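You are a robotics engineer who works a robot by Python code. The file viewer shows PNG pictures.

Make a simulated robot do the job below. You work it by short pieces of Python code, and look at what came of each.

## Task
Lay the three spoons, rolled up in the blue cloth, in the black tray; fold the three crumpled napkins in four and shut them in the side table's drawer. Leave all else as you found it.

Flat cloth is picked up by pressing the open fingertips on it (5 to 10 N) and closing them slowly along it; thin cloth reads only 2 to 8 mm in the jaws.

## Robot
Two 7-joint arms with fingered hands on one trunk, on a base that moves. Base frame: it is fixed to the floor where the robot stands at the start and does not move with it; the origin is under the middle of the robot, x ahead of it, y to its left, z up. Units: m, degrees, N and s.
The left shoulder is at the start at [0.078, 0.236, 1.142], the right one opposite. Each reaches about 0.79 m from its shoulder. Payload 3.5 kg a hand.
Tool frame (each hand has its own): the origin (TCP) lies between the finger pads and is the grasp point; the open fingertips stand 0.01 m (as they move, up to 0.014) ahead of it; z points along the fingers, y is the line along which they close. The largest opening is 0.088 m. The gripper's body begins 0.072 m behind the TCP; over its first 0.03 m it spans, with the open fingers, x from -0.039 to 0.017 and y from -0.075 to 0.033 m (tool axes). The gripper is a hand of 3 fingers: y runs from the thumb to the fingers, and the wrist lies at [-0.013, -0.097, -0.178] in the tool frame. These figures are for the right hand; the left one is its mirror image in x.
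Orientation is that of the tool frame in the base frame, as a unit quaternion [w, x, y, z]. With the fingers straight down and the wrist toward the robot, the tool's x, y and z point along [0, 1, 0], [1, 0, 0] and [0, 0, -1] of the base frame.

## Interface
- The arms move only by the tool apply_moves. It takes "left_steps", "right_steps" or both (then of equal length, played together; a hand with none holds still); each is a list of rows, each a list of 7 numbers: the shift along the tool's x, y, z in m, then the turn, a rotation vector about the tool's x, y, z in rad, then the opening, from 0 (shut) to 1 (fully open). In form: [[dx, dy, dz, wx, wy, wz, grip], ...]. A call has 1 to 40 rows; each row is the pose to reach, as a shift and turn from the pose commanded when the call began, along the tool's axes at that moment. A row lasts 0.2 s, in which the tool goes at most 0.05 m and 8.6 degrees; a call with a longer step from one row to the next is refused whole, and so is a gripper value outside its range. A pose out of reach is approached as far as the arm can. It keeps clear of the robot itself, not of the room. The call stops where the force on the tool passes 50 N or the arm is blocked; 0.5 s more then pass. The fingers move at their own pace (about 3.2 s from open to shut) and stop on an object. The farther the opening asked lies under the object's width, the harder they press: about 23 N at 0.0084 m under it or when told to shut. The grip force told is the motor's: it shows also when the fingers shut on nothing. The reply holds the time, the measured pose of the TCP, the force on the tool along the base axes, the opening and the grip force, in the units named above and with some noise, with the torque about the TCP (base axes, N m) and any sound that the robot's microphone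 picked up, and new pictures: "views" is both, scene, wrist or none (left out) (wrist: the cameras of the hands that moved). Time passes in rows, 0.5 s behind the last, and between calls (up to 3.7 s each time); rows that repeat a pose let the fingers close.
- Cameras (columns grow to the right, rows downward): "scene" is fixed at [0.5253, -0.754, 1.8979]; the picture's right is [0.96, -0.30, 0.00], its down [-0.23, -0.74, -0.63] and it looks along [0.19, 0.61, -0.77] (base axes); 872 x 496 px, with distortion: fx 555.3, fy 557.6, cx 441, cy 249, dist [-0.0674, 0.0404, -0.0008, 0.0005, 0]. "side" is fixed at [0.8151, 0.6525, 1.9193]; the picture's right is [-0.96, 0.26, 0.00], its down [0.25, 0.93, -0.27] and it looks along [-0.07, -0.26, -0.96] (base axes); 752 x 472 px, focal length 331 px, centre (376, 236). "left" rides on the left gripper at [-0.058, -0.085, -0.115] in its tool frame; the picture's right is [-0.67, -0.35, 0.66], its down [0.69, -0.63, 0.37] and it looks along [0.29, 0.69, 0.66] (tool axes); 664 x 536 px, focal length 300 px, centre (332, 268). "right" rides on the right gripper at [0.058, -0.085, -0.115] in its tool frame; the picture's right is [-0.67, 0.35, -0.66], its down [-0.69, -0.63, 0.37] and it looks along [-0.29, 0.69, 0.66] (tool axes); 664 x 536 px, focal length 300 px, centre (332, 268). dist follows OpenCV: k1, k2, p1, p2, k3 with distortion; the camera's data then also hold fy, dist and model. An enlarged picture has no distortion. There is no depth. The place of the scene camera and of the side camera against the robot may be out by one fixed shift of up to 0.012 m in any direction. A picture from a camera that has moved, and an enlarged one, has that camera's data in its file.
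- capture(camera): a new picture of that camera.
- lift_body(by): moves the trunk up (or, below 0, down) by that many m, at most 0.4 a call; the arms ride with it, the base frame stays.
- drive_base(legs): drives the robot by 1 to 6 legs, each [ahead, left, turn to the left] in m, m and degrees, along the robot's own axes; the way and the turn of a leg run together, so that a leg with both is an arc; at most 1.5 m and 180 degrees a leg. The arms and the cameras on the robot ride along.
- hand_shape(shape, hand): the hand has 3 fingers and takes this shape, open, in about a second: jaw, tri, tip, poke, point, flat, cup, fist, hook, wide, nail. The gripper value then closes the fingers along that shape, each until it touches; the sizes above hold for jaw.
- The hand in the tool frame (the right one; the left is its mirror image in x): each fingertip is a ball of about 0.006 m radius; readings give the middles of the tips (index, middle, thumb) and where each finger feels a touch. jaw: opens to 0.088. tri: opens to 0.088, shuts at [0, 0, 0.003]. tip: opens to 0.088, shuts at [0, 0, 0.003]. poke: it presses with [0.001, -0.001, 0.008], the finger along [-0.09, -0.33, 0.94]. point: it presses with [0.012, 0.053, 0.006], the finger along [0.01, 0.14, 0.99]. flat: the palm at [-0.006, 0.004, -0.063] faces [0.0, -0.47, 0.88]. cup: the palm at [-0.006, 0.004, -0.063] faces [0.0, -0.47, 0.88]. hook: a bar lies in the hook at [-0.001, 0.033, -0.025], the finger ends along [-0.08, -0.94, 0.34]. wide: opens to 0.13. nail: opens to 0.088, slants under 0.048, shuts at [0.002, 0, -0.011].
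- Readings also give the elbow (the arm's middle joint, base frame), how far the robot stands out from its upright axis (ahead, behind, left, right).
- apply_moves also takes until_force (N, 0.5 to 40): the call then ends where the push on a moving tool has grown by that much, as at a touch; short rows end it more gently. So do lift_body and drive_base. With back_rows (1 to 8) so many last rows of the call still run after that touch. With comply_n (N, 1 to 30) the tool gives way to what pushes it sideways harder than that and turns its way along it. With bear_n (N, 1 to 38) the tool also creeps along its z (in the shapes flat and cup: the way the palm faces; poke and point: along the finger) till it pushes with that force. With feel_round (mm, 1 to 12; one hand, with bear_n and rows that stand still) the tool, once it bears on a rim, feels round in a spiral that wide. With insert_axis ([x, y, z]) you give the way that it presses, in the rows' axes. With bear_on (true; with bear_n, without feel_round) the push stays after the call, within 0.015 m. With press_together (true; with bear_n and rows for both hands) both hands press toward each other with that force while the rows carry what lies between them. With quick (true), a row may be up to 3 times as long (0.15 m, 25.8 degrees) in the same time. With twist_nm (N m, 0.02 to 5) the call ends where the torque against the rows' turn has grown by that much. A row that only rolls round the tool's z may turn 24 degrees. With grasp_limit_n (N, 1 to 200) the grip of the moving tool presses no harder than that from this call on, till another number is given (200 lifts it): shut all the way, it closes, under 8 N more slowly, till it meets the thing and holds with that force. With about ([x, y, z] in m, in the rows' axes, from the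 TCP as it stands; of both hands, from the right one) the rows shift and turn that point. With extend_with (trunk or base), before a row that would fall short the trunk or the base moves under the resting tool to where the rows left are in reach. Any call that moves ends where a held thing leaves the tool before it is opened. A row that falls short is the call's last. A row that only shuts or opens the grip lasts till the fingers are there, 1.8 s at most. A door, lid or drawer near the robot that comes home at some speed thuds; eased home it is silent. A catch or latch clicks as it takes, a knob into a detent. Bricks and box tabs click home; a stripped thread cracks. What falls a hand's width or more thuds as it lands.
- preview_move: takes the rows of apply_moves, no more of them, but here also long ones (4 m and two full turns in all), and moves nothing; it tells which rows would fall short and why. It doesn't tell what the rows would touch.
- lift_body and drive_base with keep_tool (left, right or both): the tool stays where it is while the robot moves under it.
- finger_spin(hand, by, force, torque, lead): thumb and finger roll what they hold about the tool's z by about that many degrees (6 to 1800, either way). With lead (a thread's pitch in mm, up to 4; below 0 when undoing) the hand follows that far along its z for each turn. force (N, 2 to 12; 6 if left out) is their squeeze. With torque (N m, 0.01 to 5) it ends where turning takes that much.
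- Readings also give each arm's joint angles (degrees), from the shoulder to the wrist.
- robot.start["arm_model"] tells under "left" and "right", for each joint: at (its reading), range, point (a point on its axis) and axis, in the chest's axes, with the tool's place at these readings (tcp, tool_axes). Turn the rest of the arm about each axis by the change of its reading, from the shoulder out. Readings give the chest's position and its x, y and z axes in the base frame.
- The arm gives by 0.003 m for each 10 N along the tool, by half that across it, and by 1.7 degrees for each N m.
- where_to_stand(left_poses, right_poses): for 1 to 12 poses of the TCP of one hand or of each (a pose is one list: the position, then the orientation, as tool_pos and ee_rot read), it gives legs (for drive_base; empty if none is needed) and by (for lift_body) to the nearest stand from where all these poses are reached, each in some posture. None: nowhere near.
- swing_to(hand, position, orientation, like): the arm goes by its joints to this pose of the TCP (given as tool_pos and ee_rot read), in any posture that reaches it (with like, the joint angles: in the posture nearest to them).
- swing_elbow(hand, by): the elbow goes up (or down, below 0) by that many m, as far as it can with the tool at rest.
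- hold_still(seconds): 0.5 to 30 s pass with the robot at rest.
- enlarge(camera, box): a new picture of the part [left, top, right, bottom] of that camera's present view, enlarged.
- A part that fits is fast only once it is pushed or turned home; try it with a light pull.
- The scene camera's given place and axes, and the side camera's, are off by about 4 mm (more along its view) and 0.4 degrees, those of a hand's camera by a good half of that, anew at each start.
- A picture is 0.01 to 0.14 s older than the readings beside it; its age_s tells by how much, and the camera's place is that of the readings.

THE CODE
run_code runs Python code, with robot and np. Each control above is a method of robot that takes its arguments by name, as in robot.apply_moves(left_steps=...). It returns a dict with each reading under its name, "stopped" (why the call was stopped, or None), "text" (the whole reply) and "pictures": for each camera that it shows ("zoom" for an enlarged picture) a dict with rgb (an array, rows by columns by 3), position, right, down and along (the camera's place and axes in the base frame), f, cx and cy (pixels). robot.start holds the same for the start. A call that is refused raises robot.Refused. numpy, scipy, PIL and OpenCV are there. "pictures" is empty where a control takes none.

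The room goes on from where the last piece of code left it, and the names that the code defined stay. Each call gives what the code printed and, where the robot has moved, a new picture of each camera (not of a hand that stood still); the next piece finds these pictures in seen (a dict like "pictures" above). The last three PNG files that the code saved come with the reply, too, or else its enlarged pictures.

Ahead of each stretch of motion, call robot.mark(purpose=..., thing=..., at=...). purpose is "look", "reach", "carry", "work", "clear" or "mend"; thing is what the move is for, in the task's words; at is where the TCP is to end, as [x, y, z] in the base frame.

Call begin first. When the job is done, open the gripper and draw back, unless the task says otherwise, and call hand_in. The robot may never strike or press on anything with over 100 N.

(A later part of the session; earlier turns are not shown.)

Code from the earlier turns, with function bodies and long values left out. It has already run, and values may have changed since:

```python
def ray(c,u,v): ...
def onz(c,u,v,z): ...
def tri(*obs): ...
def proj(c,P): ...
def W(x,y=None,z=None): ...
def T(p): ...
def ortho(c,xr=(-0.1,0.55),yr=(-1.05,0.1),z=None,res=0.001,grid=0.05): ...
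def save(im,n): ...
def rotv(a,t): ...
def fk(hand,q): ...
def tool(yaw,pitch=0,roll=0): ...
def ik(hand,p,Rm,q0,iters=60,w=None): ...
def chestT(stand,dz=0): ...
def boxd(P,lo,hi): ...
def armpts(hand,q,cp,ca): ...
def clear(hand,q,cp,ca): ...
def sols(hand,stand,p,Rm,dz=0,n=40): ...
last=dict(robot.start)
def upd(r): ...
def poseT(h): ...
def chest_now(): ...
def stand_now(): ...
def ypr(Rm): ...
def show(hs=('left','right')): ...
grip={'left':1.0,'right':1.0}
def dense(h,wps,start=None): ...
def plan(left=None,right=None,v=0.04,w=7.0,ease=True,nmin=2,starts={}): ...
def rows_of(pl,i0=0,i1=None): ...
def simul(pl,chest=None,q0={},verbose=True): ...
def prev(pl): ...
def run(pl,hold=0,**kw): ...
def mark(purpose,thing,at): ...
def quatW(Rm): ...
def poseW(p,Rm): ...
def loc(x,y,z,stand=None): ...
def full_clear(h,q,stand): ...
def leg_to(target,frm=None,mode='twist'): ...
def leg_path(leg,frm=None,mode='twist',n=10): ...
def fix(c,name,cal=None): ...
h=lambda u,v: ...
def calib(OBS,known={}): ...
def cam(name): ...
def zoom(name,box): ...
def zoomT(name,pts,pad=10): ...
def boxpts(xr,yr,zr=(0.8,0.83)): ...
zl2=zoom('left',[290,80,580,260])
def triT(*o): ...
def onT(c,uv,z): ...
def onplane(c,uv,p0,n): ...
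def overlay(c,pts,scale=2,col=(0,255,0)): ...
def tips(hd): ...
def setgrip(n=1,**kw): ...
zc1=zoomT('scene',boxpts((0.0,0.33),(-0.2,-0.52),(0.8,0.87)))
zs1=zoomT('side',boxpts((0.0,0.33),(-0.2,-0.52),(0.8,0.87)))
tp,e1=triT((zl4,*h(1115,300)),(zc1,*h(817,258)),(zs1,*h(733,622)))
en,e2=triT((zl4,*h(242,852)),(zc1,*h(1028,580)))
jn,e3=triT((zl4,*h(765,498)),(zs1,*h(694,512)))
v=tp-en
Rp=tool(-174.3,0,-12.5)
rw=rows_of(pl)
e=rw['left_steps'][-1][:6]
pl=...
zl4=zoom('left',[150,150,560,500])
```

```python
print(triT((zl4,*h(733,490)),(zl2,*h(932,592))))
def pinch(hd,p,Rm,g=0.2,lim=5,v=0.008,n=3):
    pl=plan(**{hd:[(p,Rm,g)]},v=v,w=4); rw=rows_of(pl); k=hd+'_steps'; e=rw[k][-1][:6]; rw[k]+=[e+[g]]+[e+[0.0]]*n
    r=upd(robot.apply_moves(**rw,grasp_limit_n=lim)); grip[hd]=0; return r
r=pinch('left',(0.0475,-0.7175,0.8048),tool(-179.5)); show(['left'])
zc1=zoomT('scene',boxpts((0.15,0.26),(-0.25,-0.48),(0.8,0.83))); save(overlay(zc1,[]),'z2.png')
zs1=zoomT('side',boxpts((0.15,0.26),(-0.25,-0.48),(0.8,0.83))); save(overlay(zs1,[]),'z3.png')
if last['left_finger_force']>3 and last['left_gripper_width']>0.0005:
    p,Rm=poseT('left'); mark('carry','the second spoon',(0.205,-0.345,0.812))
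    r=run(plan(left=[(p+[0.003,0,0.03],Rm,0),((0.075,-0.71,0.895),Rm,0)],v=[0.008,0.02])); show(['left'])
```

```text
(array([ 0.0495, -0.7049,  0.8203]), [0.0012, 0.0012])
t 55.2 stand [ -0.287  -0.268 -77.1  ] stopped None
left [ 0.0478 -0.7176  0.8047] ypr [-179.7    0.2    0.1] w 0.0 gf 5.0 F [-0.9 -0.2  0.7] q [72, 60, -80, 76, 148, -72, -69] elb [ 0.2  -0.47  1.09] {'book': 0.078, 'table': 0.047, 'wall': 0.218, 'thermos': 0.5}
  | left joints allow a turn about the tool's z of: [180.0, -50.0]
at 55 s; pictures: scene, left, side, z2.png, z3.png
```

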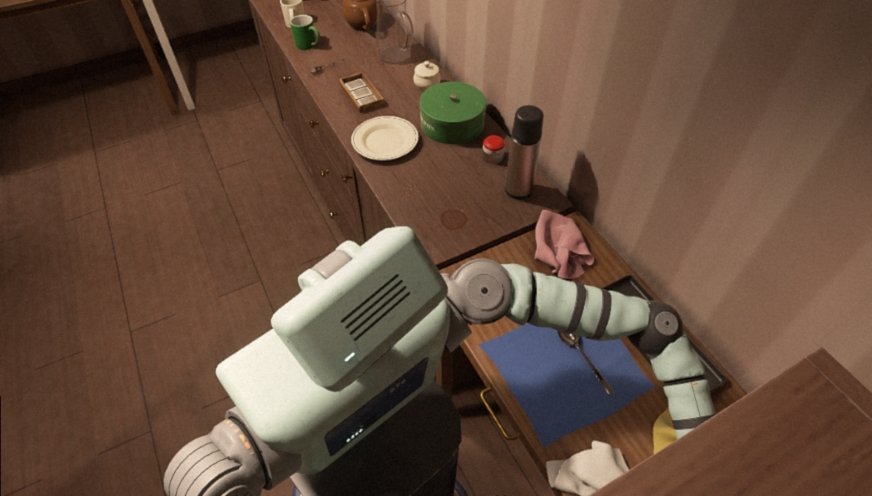

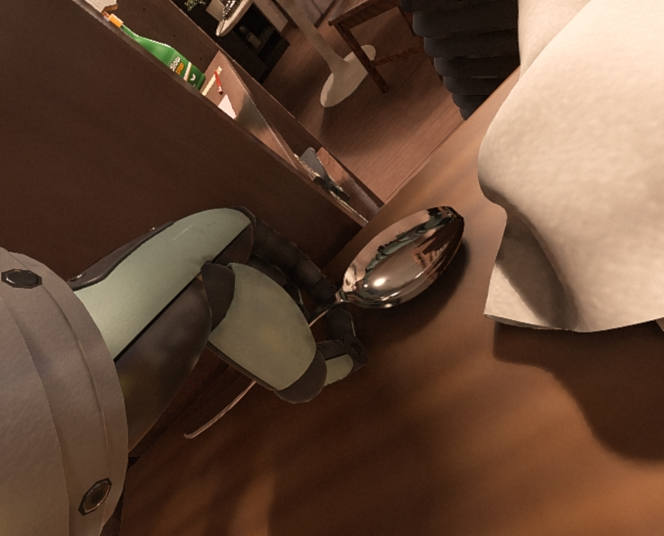

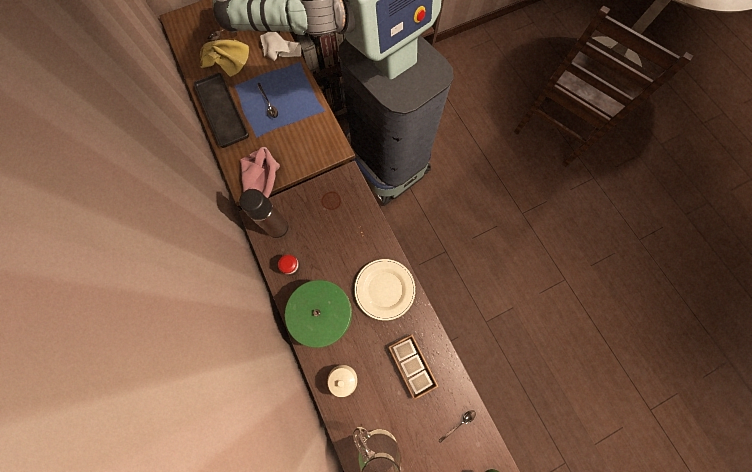

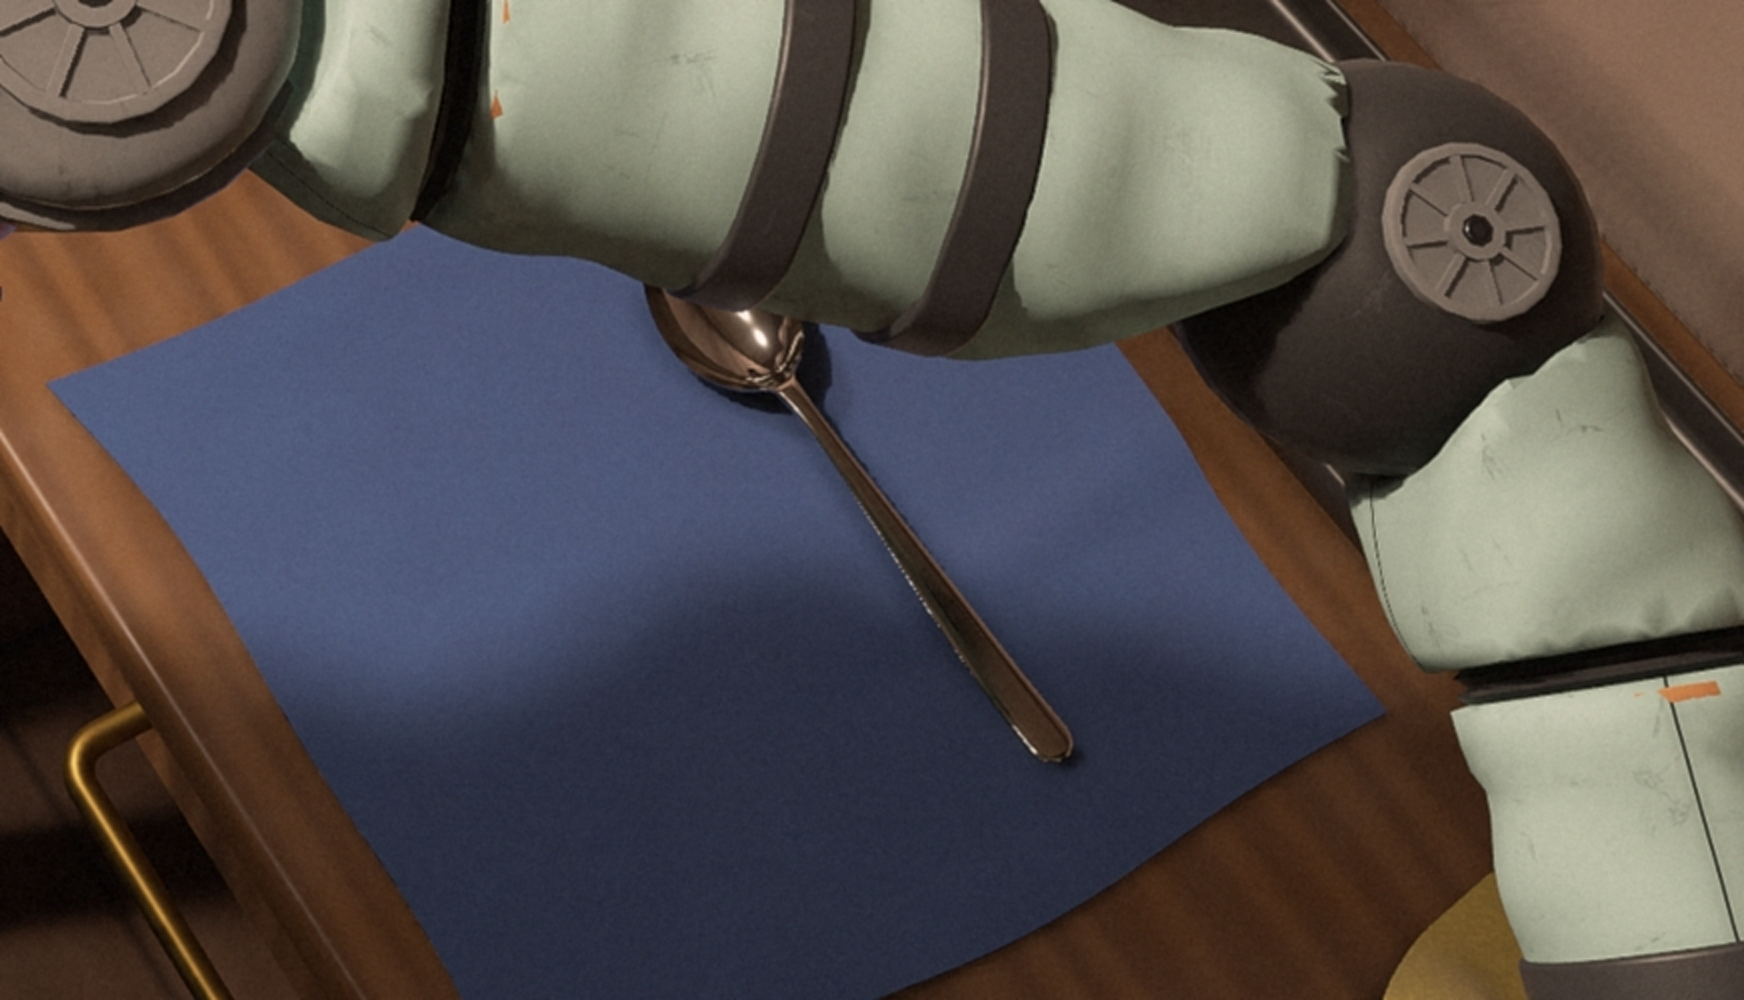

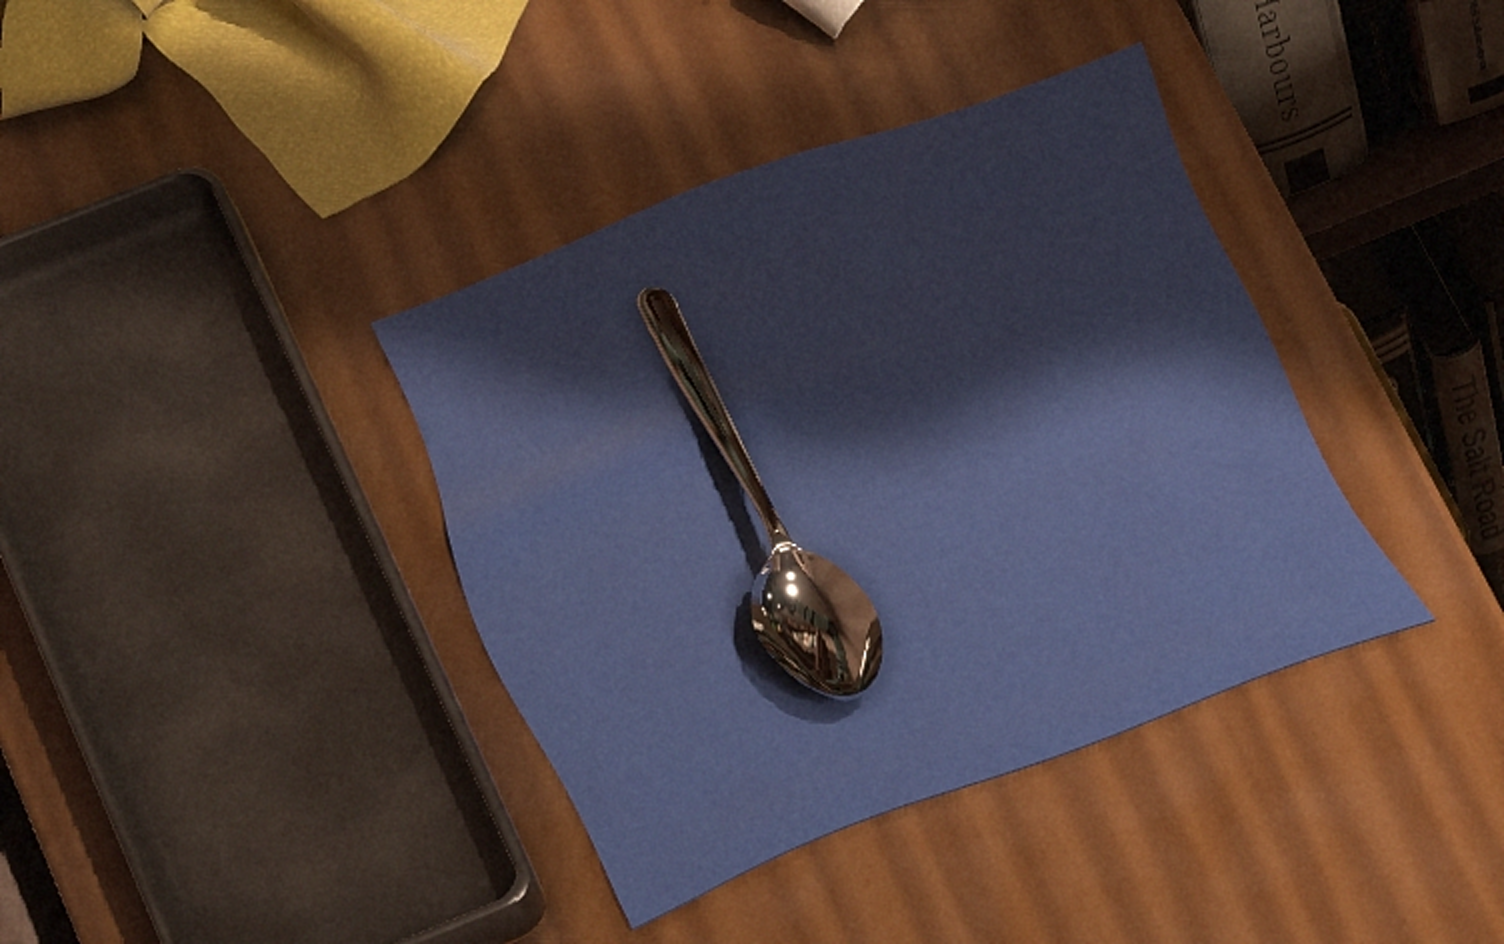

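```python
mark('mend','the second spoon',(0.0475,-0.7175,0.808))
zA=zl4
r=setgrip(left=0.2)
zl4=zoom('left',[150,150,560,500])
save(overlay(zl4,tips('left')),'z1.png'); show(['left']); print(tips('left'))
print('sp1 J',triT((zc1,*h(783,383)),(zs1,*h(784,543))),'E',triT((zc1,*h(1060,760)),(zs1,*h(651,289))))
print('cloth FL',triT((zc1,*h(48,383)),(zs1,*h(1434,620))),'BR',triT((zc1,*h(1386,713)),(zs1,*h(372,323))))
print('A tip',triT((zA,*h(1030,228)),(zl2,*h(1205,800))),'A end',triT((zA,*h(352,890)),(zl2,*h(642,362))))
```

```text
t 56.2 stand [ -0.287  -0.268 -77.1  ] stopped None
left [ 0.0478 -0.7176  0.8047] ypr [-179.7    0.1    0.1] w 0.0191 gf 0.0 F [-0.9 -0.2  0.4] q [72, 60, -80, 76, 148, -72, -69] elb [ 0.2  -0.47  1.09] {'book': 0.078, 'table': 0.047, 'wall': 0.218, 'thermos': 0.5}
  | left_touch: [[-0.0012, 0.0165, -0.016], -, -]
  | left joints allow a turn about the tool's z of: [180.0, -50.0]
[array([ 0.03  , -0.7167,  0.8148]), array([ 0.0513, -0.7245,  0.8456]), array([ 0.0627, -0.7159,  0.8159])]
sp1 J (array([ 0.2052, -0.3318,  0.8181]), [0.0006, 0.0006]) E (array([ 0.2084, -0.4597,  0.8038]), [0.001, 0.001])
cloth FL (array([ 0.0204, -0.2215,  0.801 ]), [0.0004, 0.0004]) BR (array([ 0.2997, -0.4915,  0.8012]), [0.0008, 0.0008])
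A tip (array([ 0.0454, -0.6447,  0.8146]), [0.0014, 0.0014]) A end (array([ 0.0494, -0.835 ,  0.8019]), [0.001, 0.001])
at 56 s; pictures: scene, left, side, z1.png
```

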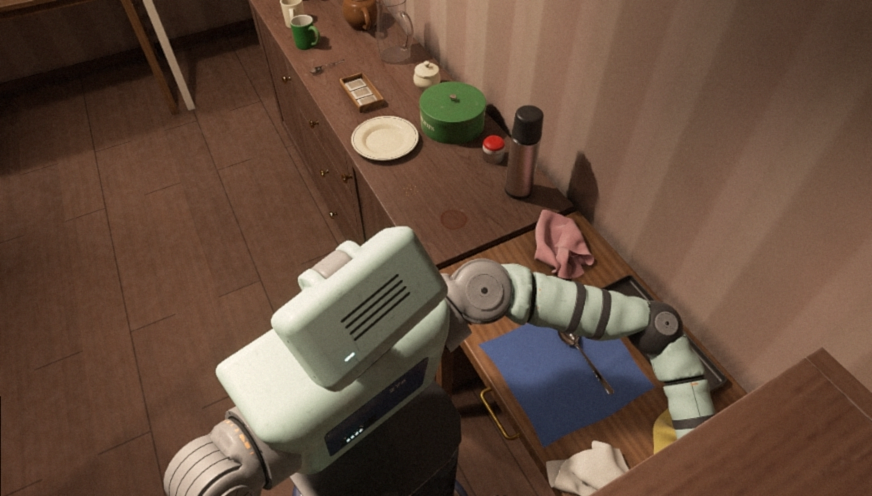

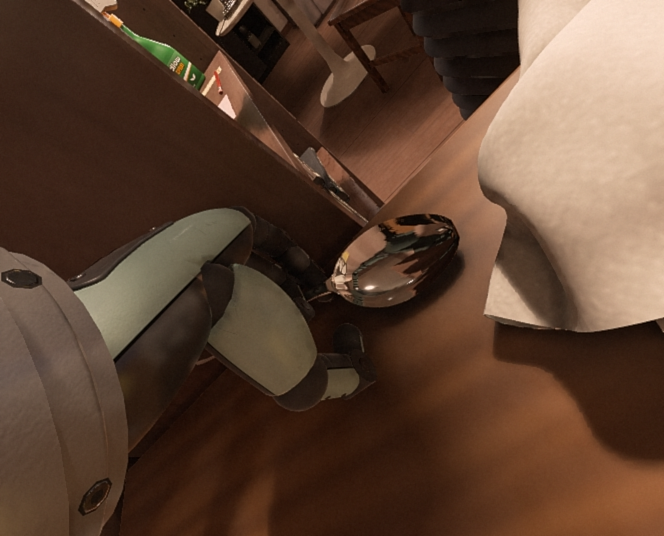

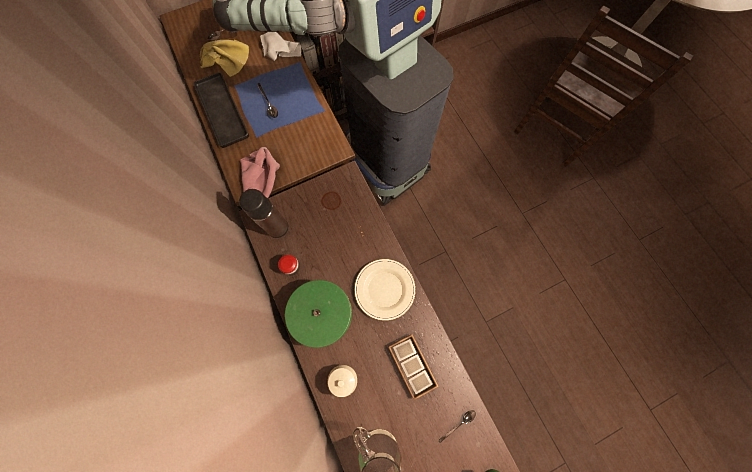

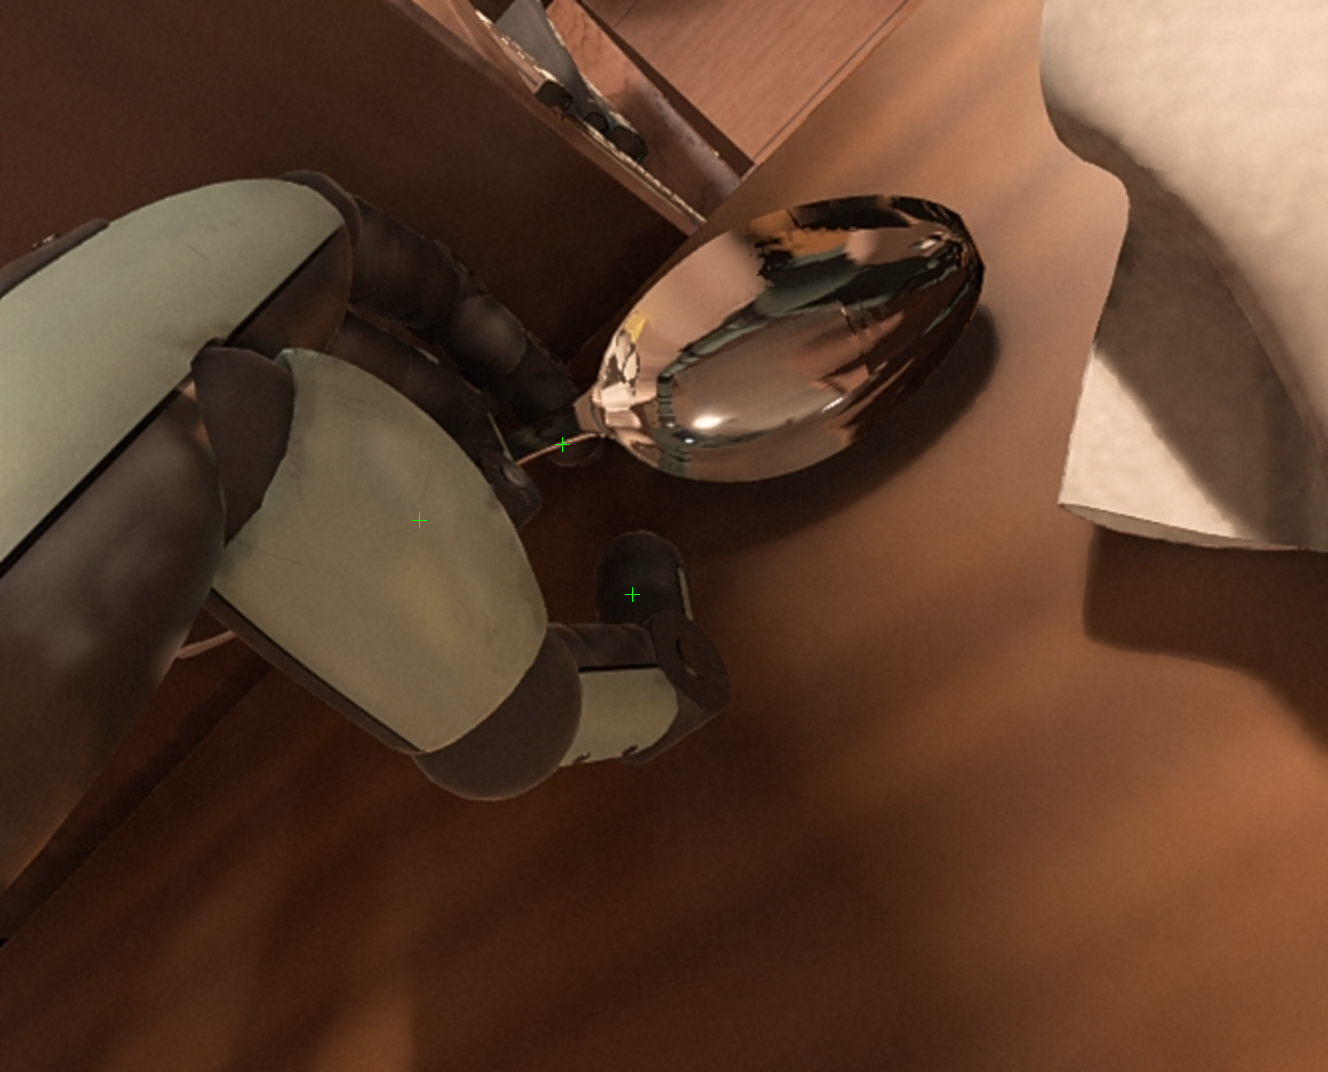

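```python
p,Rm=poseT('left')
pl=plan(left=[((0.074,-0.7185,0.8047),Rm,0.2),((0.076,-0.7195,0.8005),tool(-179.5,-8),0.2)],v=[0.008,0.003],w=4)
r=run(pl); show(['left']); print(tips('left'))
zl4=zoom('left',[150,150,560,500])
save(overlay(zl4,tips('left')),'z1.png')
```

```text
t 58.0 stand [ -0.287  -0.268 -77.1  ] stopped None
left [ 0.076  -0.7192  0.8005] ypr [-179.2   -8.2    0.1] w 0.0184 gf 0.0 F [-0.6  0.7 -0.1] q [72, 61, -78, 76, 139, -74, -63] elb [ 0.2  -0.47  1.09] {'book': 0.093, 'table': 0.046, 'wall': 0.216, 'thermos': 0.499}
  | left joints allow a turn about the tool's z of: [180.0, -50.0]
[array([ 0.0596, -0.7176,  0.8094]), array([ 0.0737, -0.7261,  0.8415]), array([ 0.0892, -0.7174,  0.8137])]
at 58 s; pictures: scene, left, side, z1.png
```

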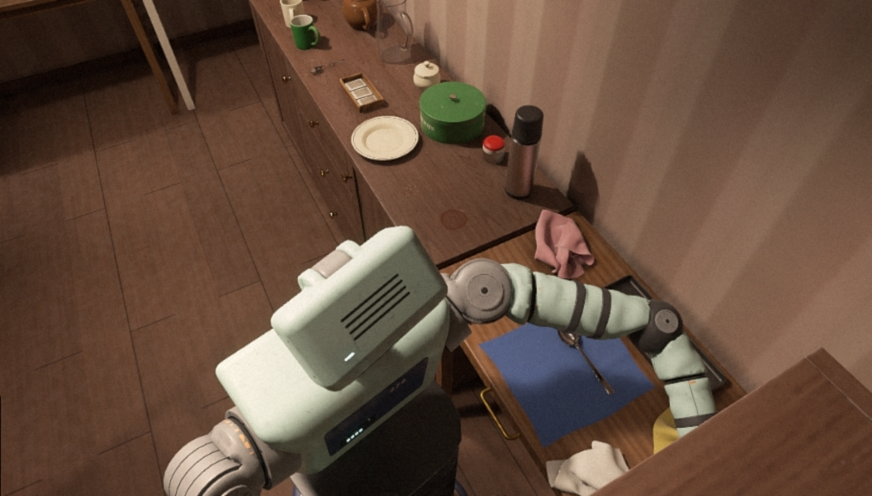

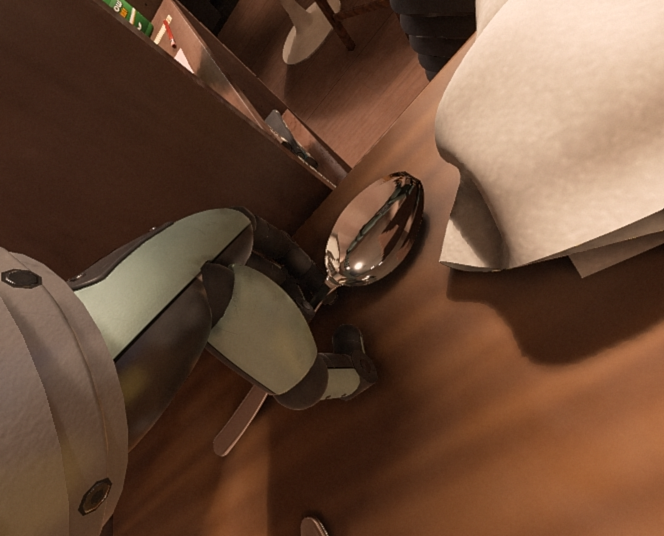

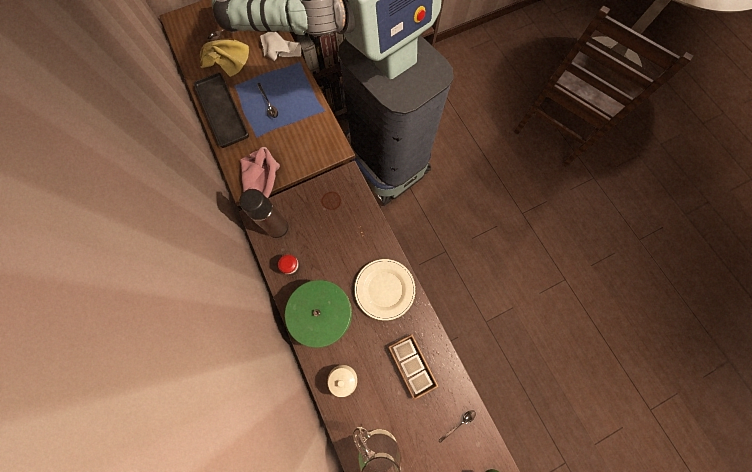

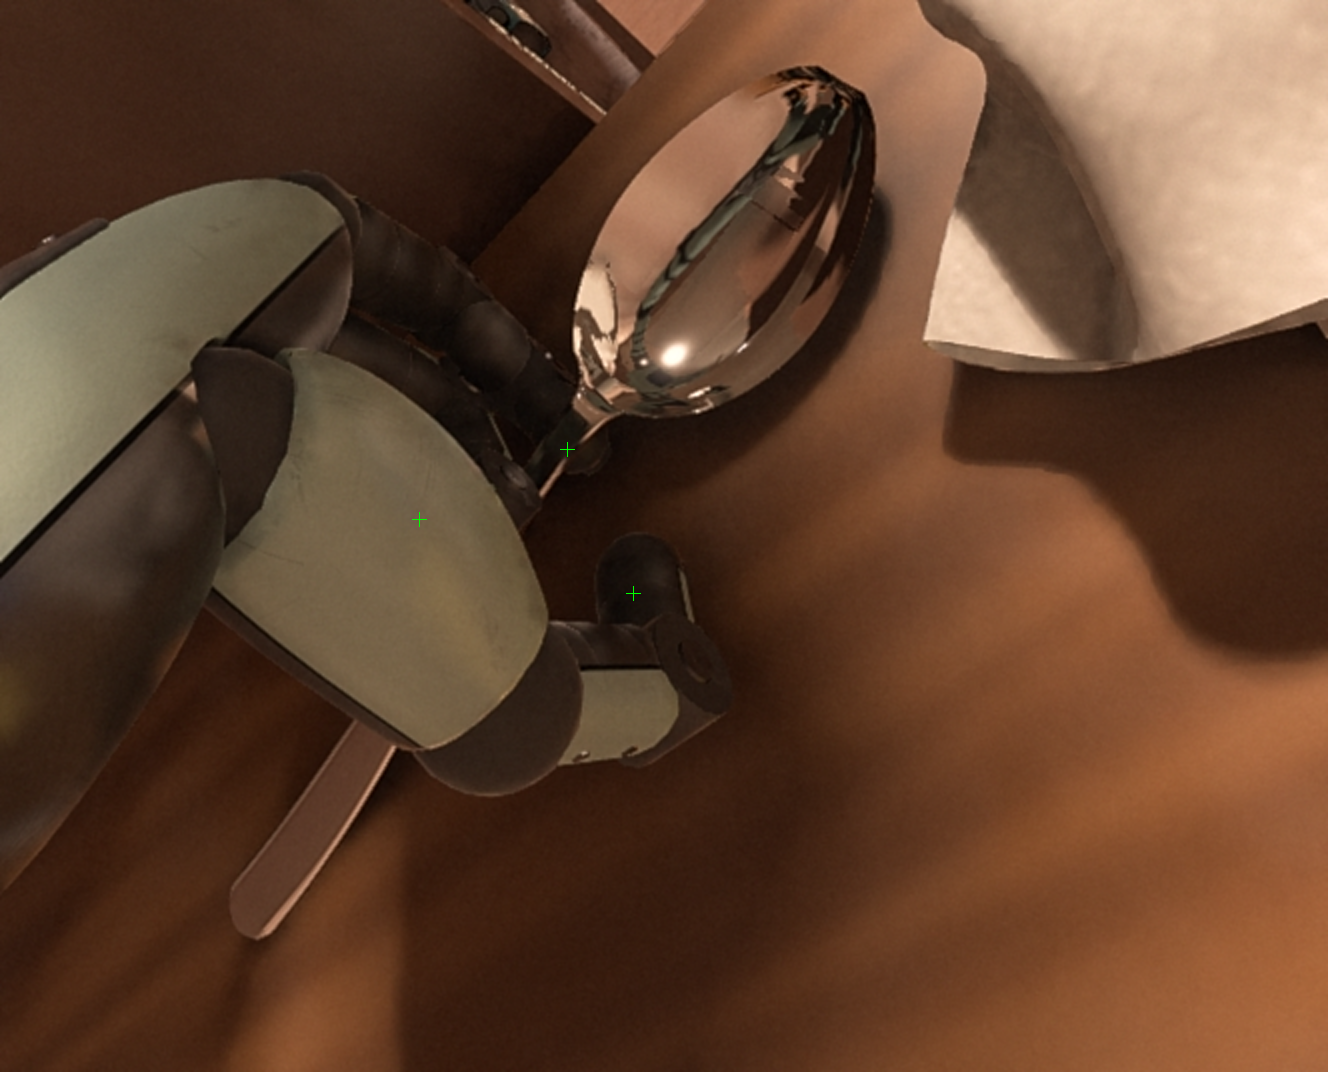

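```python
J=onT(zl4,h(598,397),0.817); Tp=onT(zl4,h(838,76),0.815); E=onT(zl4,h(243,930),0.802); print(J,Tp,E)
d=(E-Tp); d[2]=0; d/=np.linalg.norm(d); n=np.array([-d[1],d[0],0]); ang=np.degrees(np.arctan2(d[1],d[0])); print(ang,(J-Tp)@n)
gA=J+d*0.0125; gA[2]=0.8075; RA=tool(ang-90); print(gA)
pl=plan(left=[((gA[0],gA[1],0.8008),tool(ang-90,-8),0.22),(gA,RA,0.2)],v=[0.006,0.003],w=4)
r=run(pl); show(['left']); print(tips('left'))
z5=zoom('left',[270,230,420,380]); save(overlay(z5,tips('left')+[J]),'z2.png')
```

```text
[ 0.0619 -0.7047  0.817 ] [ 0.0494 -0.6464  0.815 ] [ 0.0827 -0.8339  0.802 ]
-79.93462747087395 0.002154605686527886
[ 0.0641 -0.717   0.8075]
t 59.7 stand [ -0.287  -0.268 -77.1  ] stopped None
left [ 0.0642 -0.7176  0.8078] ypr [-170.    -0.1   -0.1] w 0.0176 gf 0.0 F [-1.2  0.5 -0.4] q [68, 63, -74, 79, 143, -68, -62] elb [ 0.21 -0.45  1.09] {'book': 0.094, 'table': 0.05, 'wall': 0.205, 'thermos': 0.49}
  | left joints allow a turn about the tool's z of: [190.0, -40.0]
[array([ 0.0493, -0.7174,  0.8181]), array([ 0.0687, -0.724 ,  0.8487]), array([ 0.0799, -0.7123,  0.8188])]
at 60 s; pictures: scene, left, side, z2.png
```

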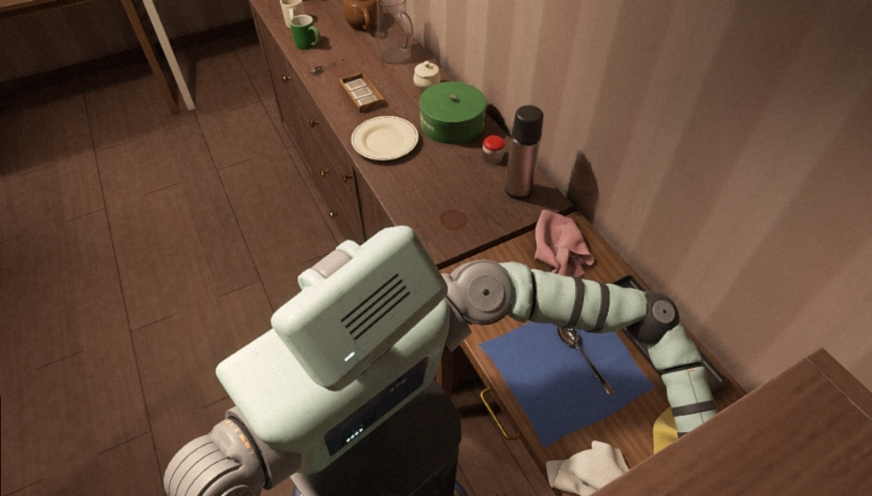

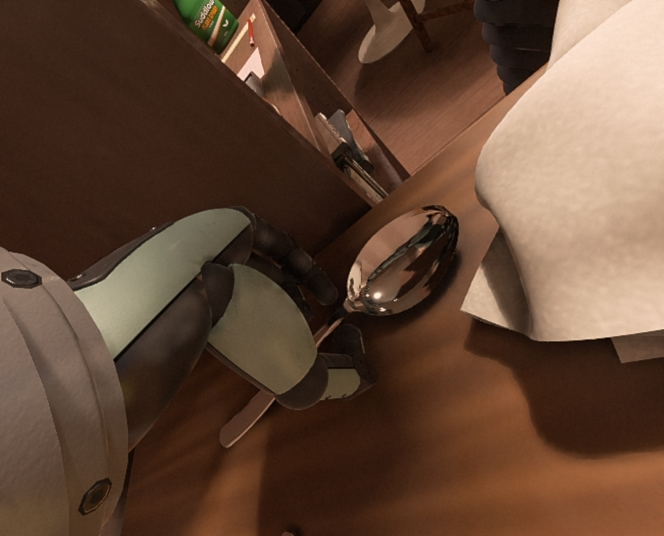

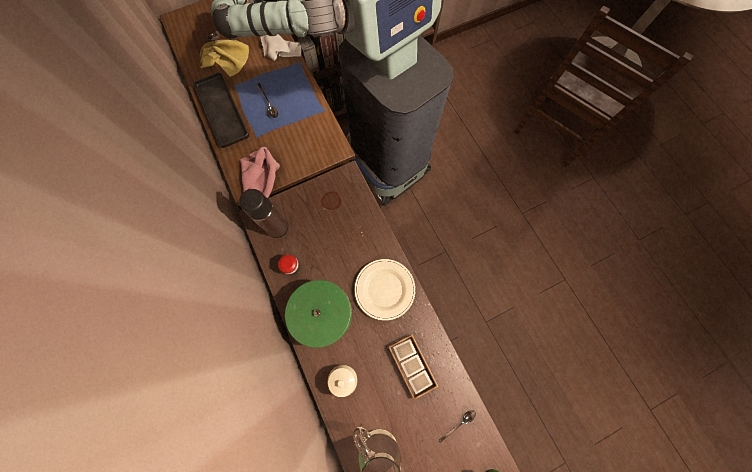

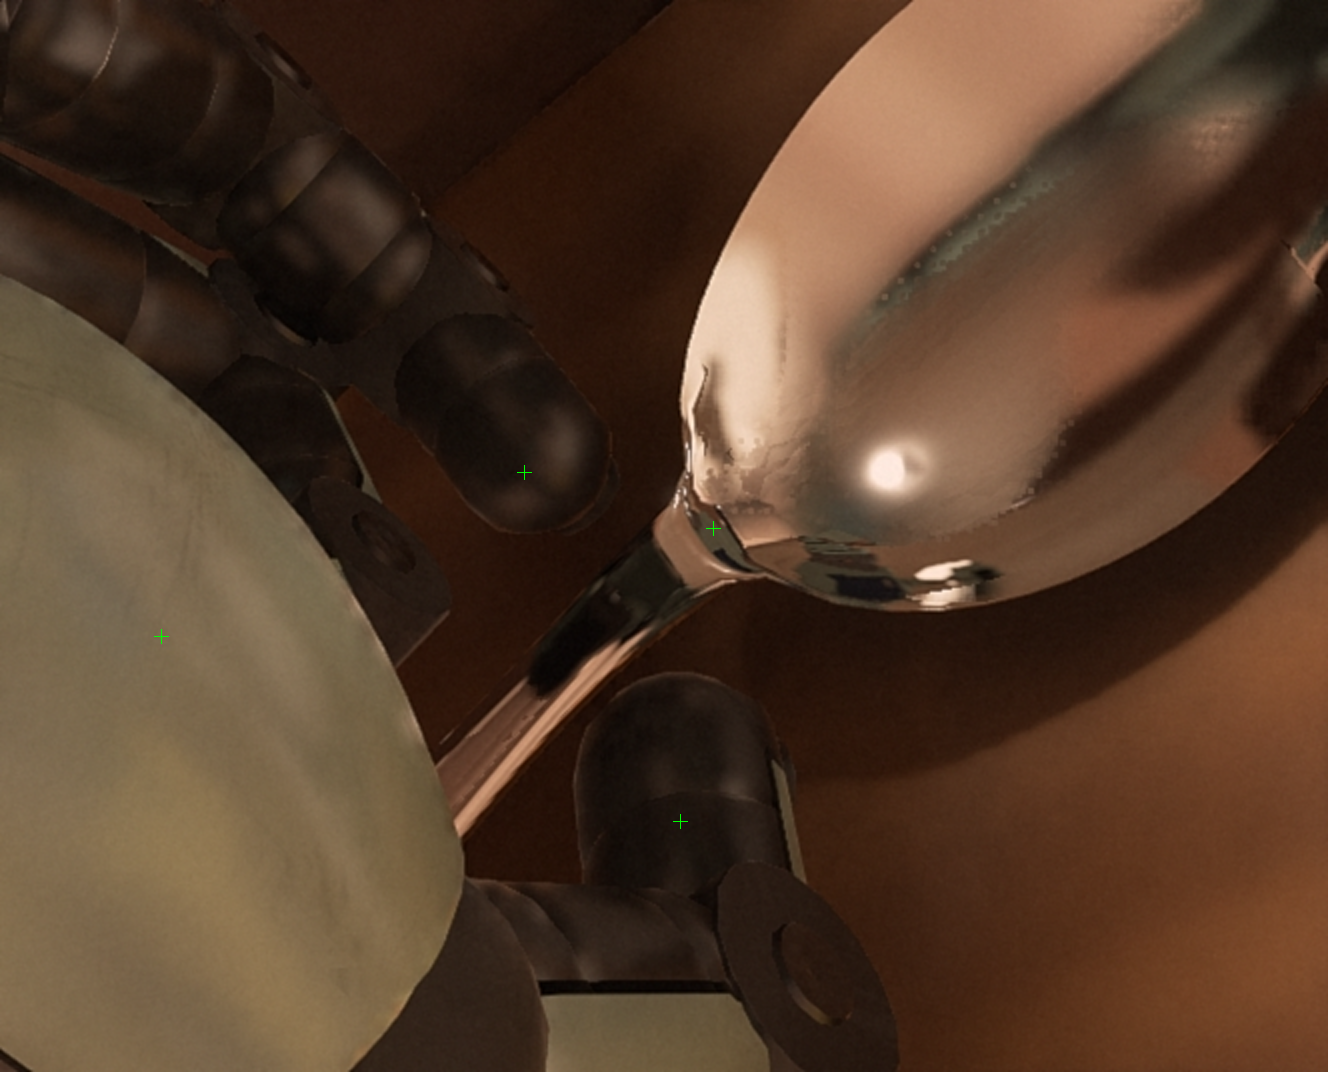

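```python
r=setgrip(n=3,left=0.0,grasp_limit_n=5); show(['left']); print(tips('left'))
if 'left_touch' in last['text'] and last['left_gripper_width']>0.0005:
    p,Rm=poseT('left'); mark('carry','the second spoon',(0.205,-0.345,0.812))
    r=run(plan(left=[(p+[0.002,0,0.03],Rm,0),((0.085,-0.71,0.895),Rm,0)],v=[0.008,0.02])); show(['left'])
z5=zoom('left',[150,150,560,500]); save(overlay(z5,tips('left')),'z2.png')
```

```text
t 61.3 stand [ -0.287  -0.268 -77.1  ] stopped None
left [ 0.0641 -0.7175  0.8085] ypr [-170.    -0.1   -0.1] w 0.0 gf 4.6 F [-0.5  1.2  2.1] q [68, 63, -74, 79, 143, -68, -62] elb [ 0.21 -0.45  1.09] {'book': 0.094, 'table': 0.051, 'wall': 0.205, 'thermos': 0.49}
  | left_touch: [[-0.0028, 0.0003, -0.0093], -, [-0.0016, -0.0062, -0.0076]]
  | left joints allow a turn about the tool's z of: [190.0, -40.0]
[array([ 0.0595, -0.7147,  0.8181]), array([ 0.068 , -0.7238,  0.8535]), array([ 0.0738, -0.7138,  0.8205])]
at 61 s; pictures: scene, left, side, z2.png
```

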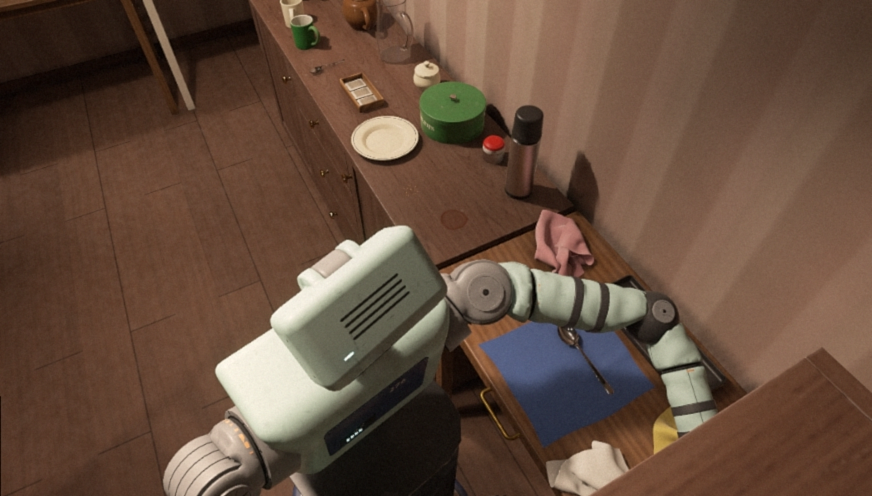

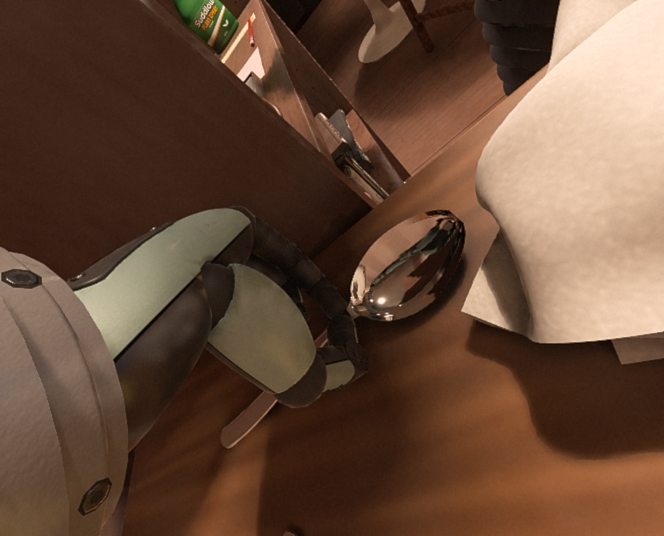

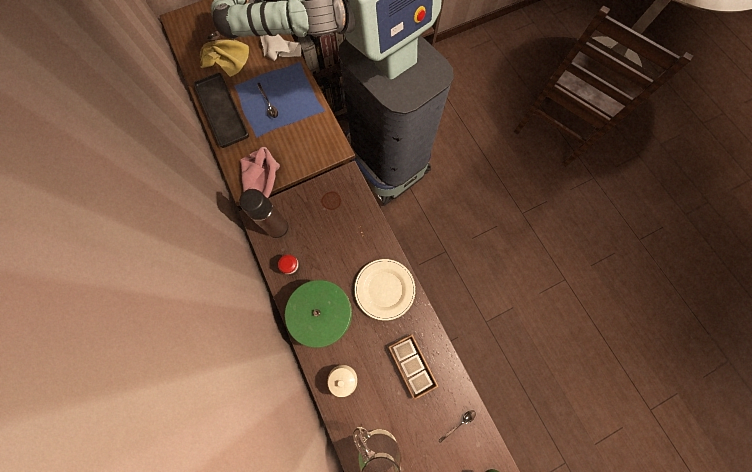

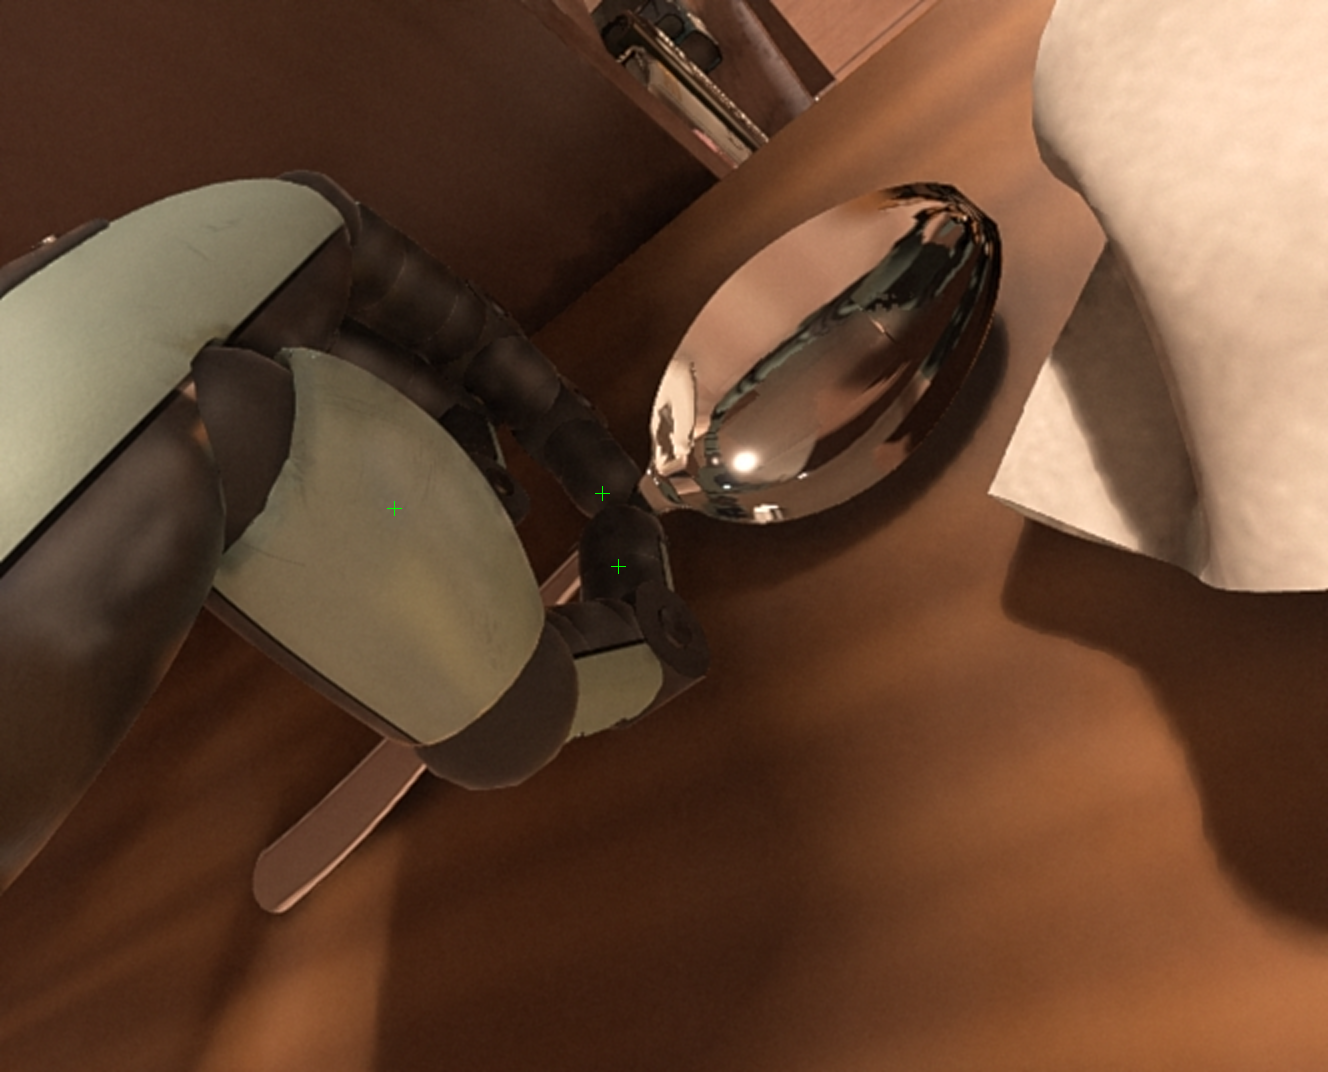

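```python
p,Rm=poseT('left')
pl=plan(left=[(p+[0.0015,0,-0.001],tool(-170,8),0.15)],v=0.004,w=5)
rw=rows_of(pl); e=rw['left_steps'][-1][:6]
rw['left_steps']=[[0,0,0,0,0,0,0.15]]+[x[:6]+[0.15] for x in rw['left_steps']]+[e+[0.15]]+[e+[0.0]]*3
r=upd(robot.apply_moves(**rw,grasp_limit_n=5)); grip['left']=0
show(['left']); print(tips('left'),last['left_fingertips'])
z5=zoom('left',[270,230,420,380]); save(overlay(z5,tips('left')),'z2.png')
```

```text
t 65.1 stand [ -0.287  -0.268 -77.1  ] stopped None
left [ 0.066  -0.7171  0.8071] ypr [-170.     8.1   -0.1] w 0.0025 gf 4.6 F [-0.7  2.5 -0.3] q [62, 62, -67, 74, 151, -73, -68] elb [ 0.21 -0.44  1.07] {'book': 0.108, 'table': 0.044, 'wall': 0.205, 'thermos': 0.484}
  | left_touch: [[-0.0038, 0.0008, -0.0098], -, [-0.0017, -0.0043, -0.0101]]
  | left joints allow a turn about the tool's z of: [180.0, -50.0]
[array([ 0.0619, -0.7154,  0.8181]), array([ 0.0764, -0.7224,  0.8512]), array([ 0.0753, -0.7131,  0.8174])] [[-0.0024, 0.0053, -0.0103], [0.0069, -0.0029, -0.045], [-0.0024, -0.0083, -0.0116]]
at 65 s; pictures: scene, left, side, z2.png
```

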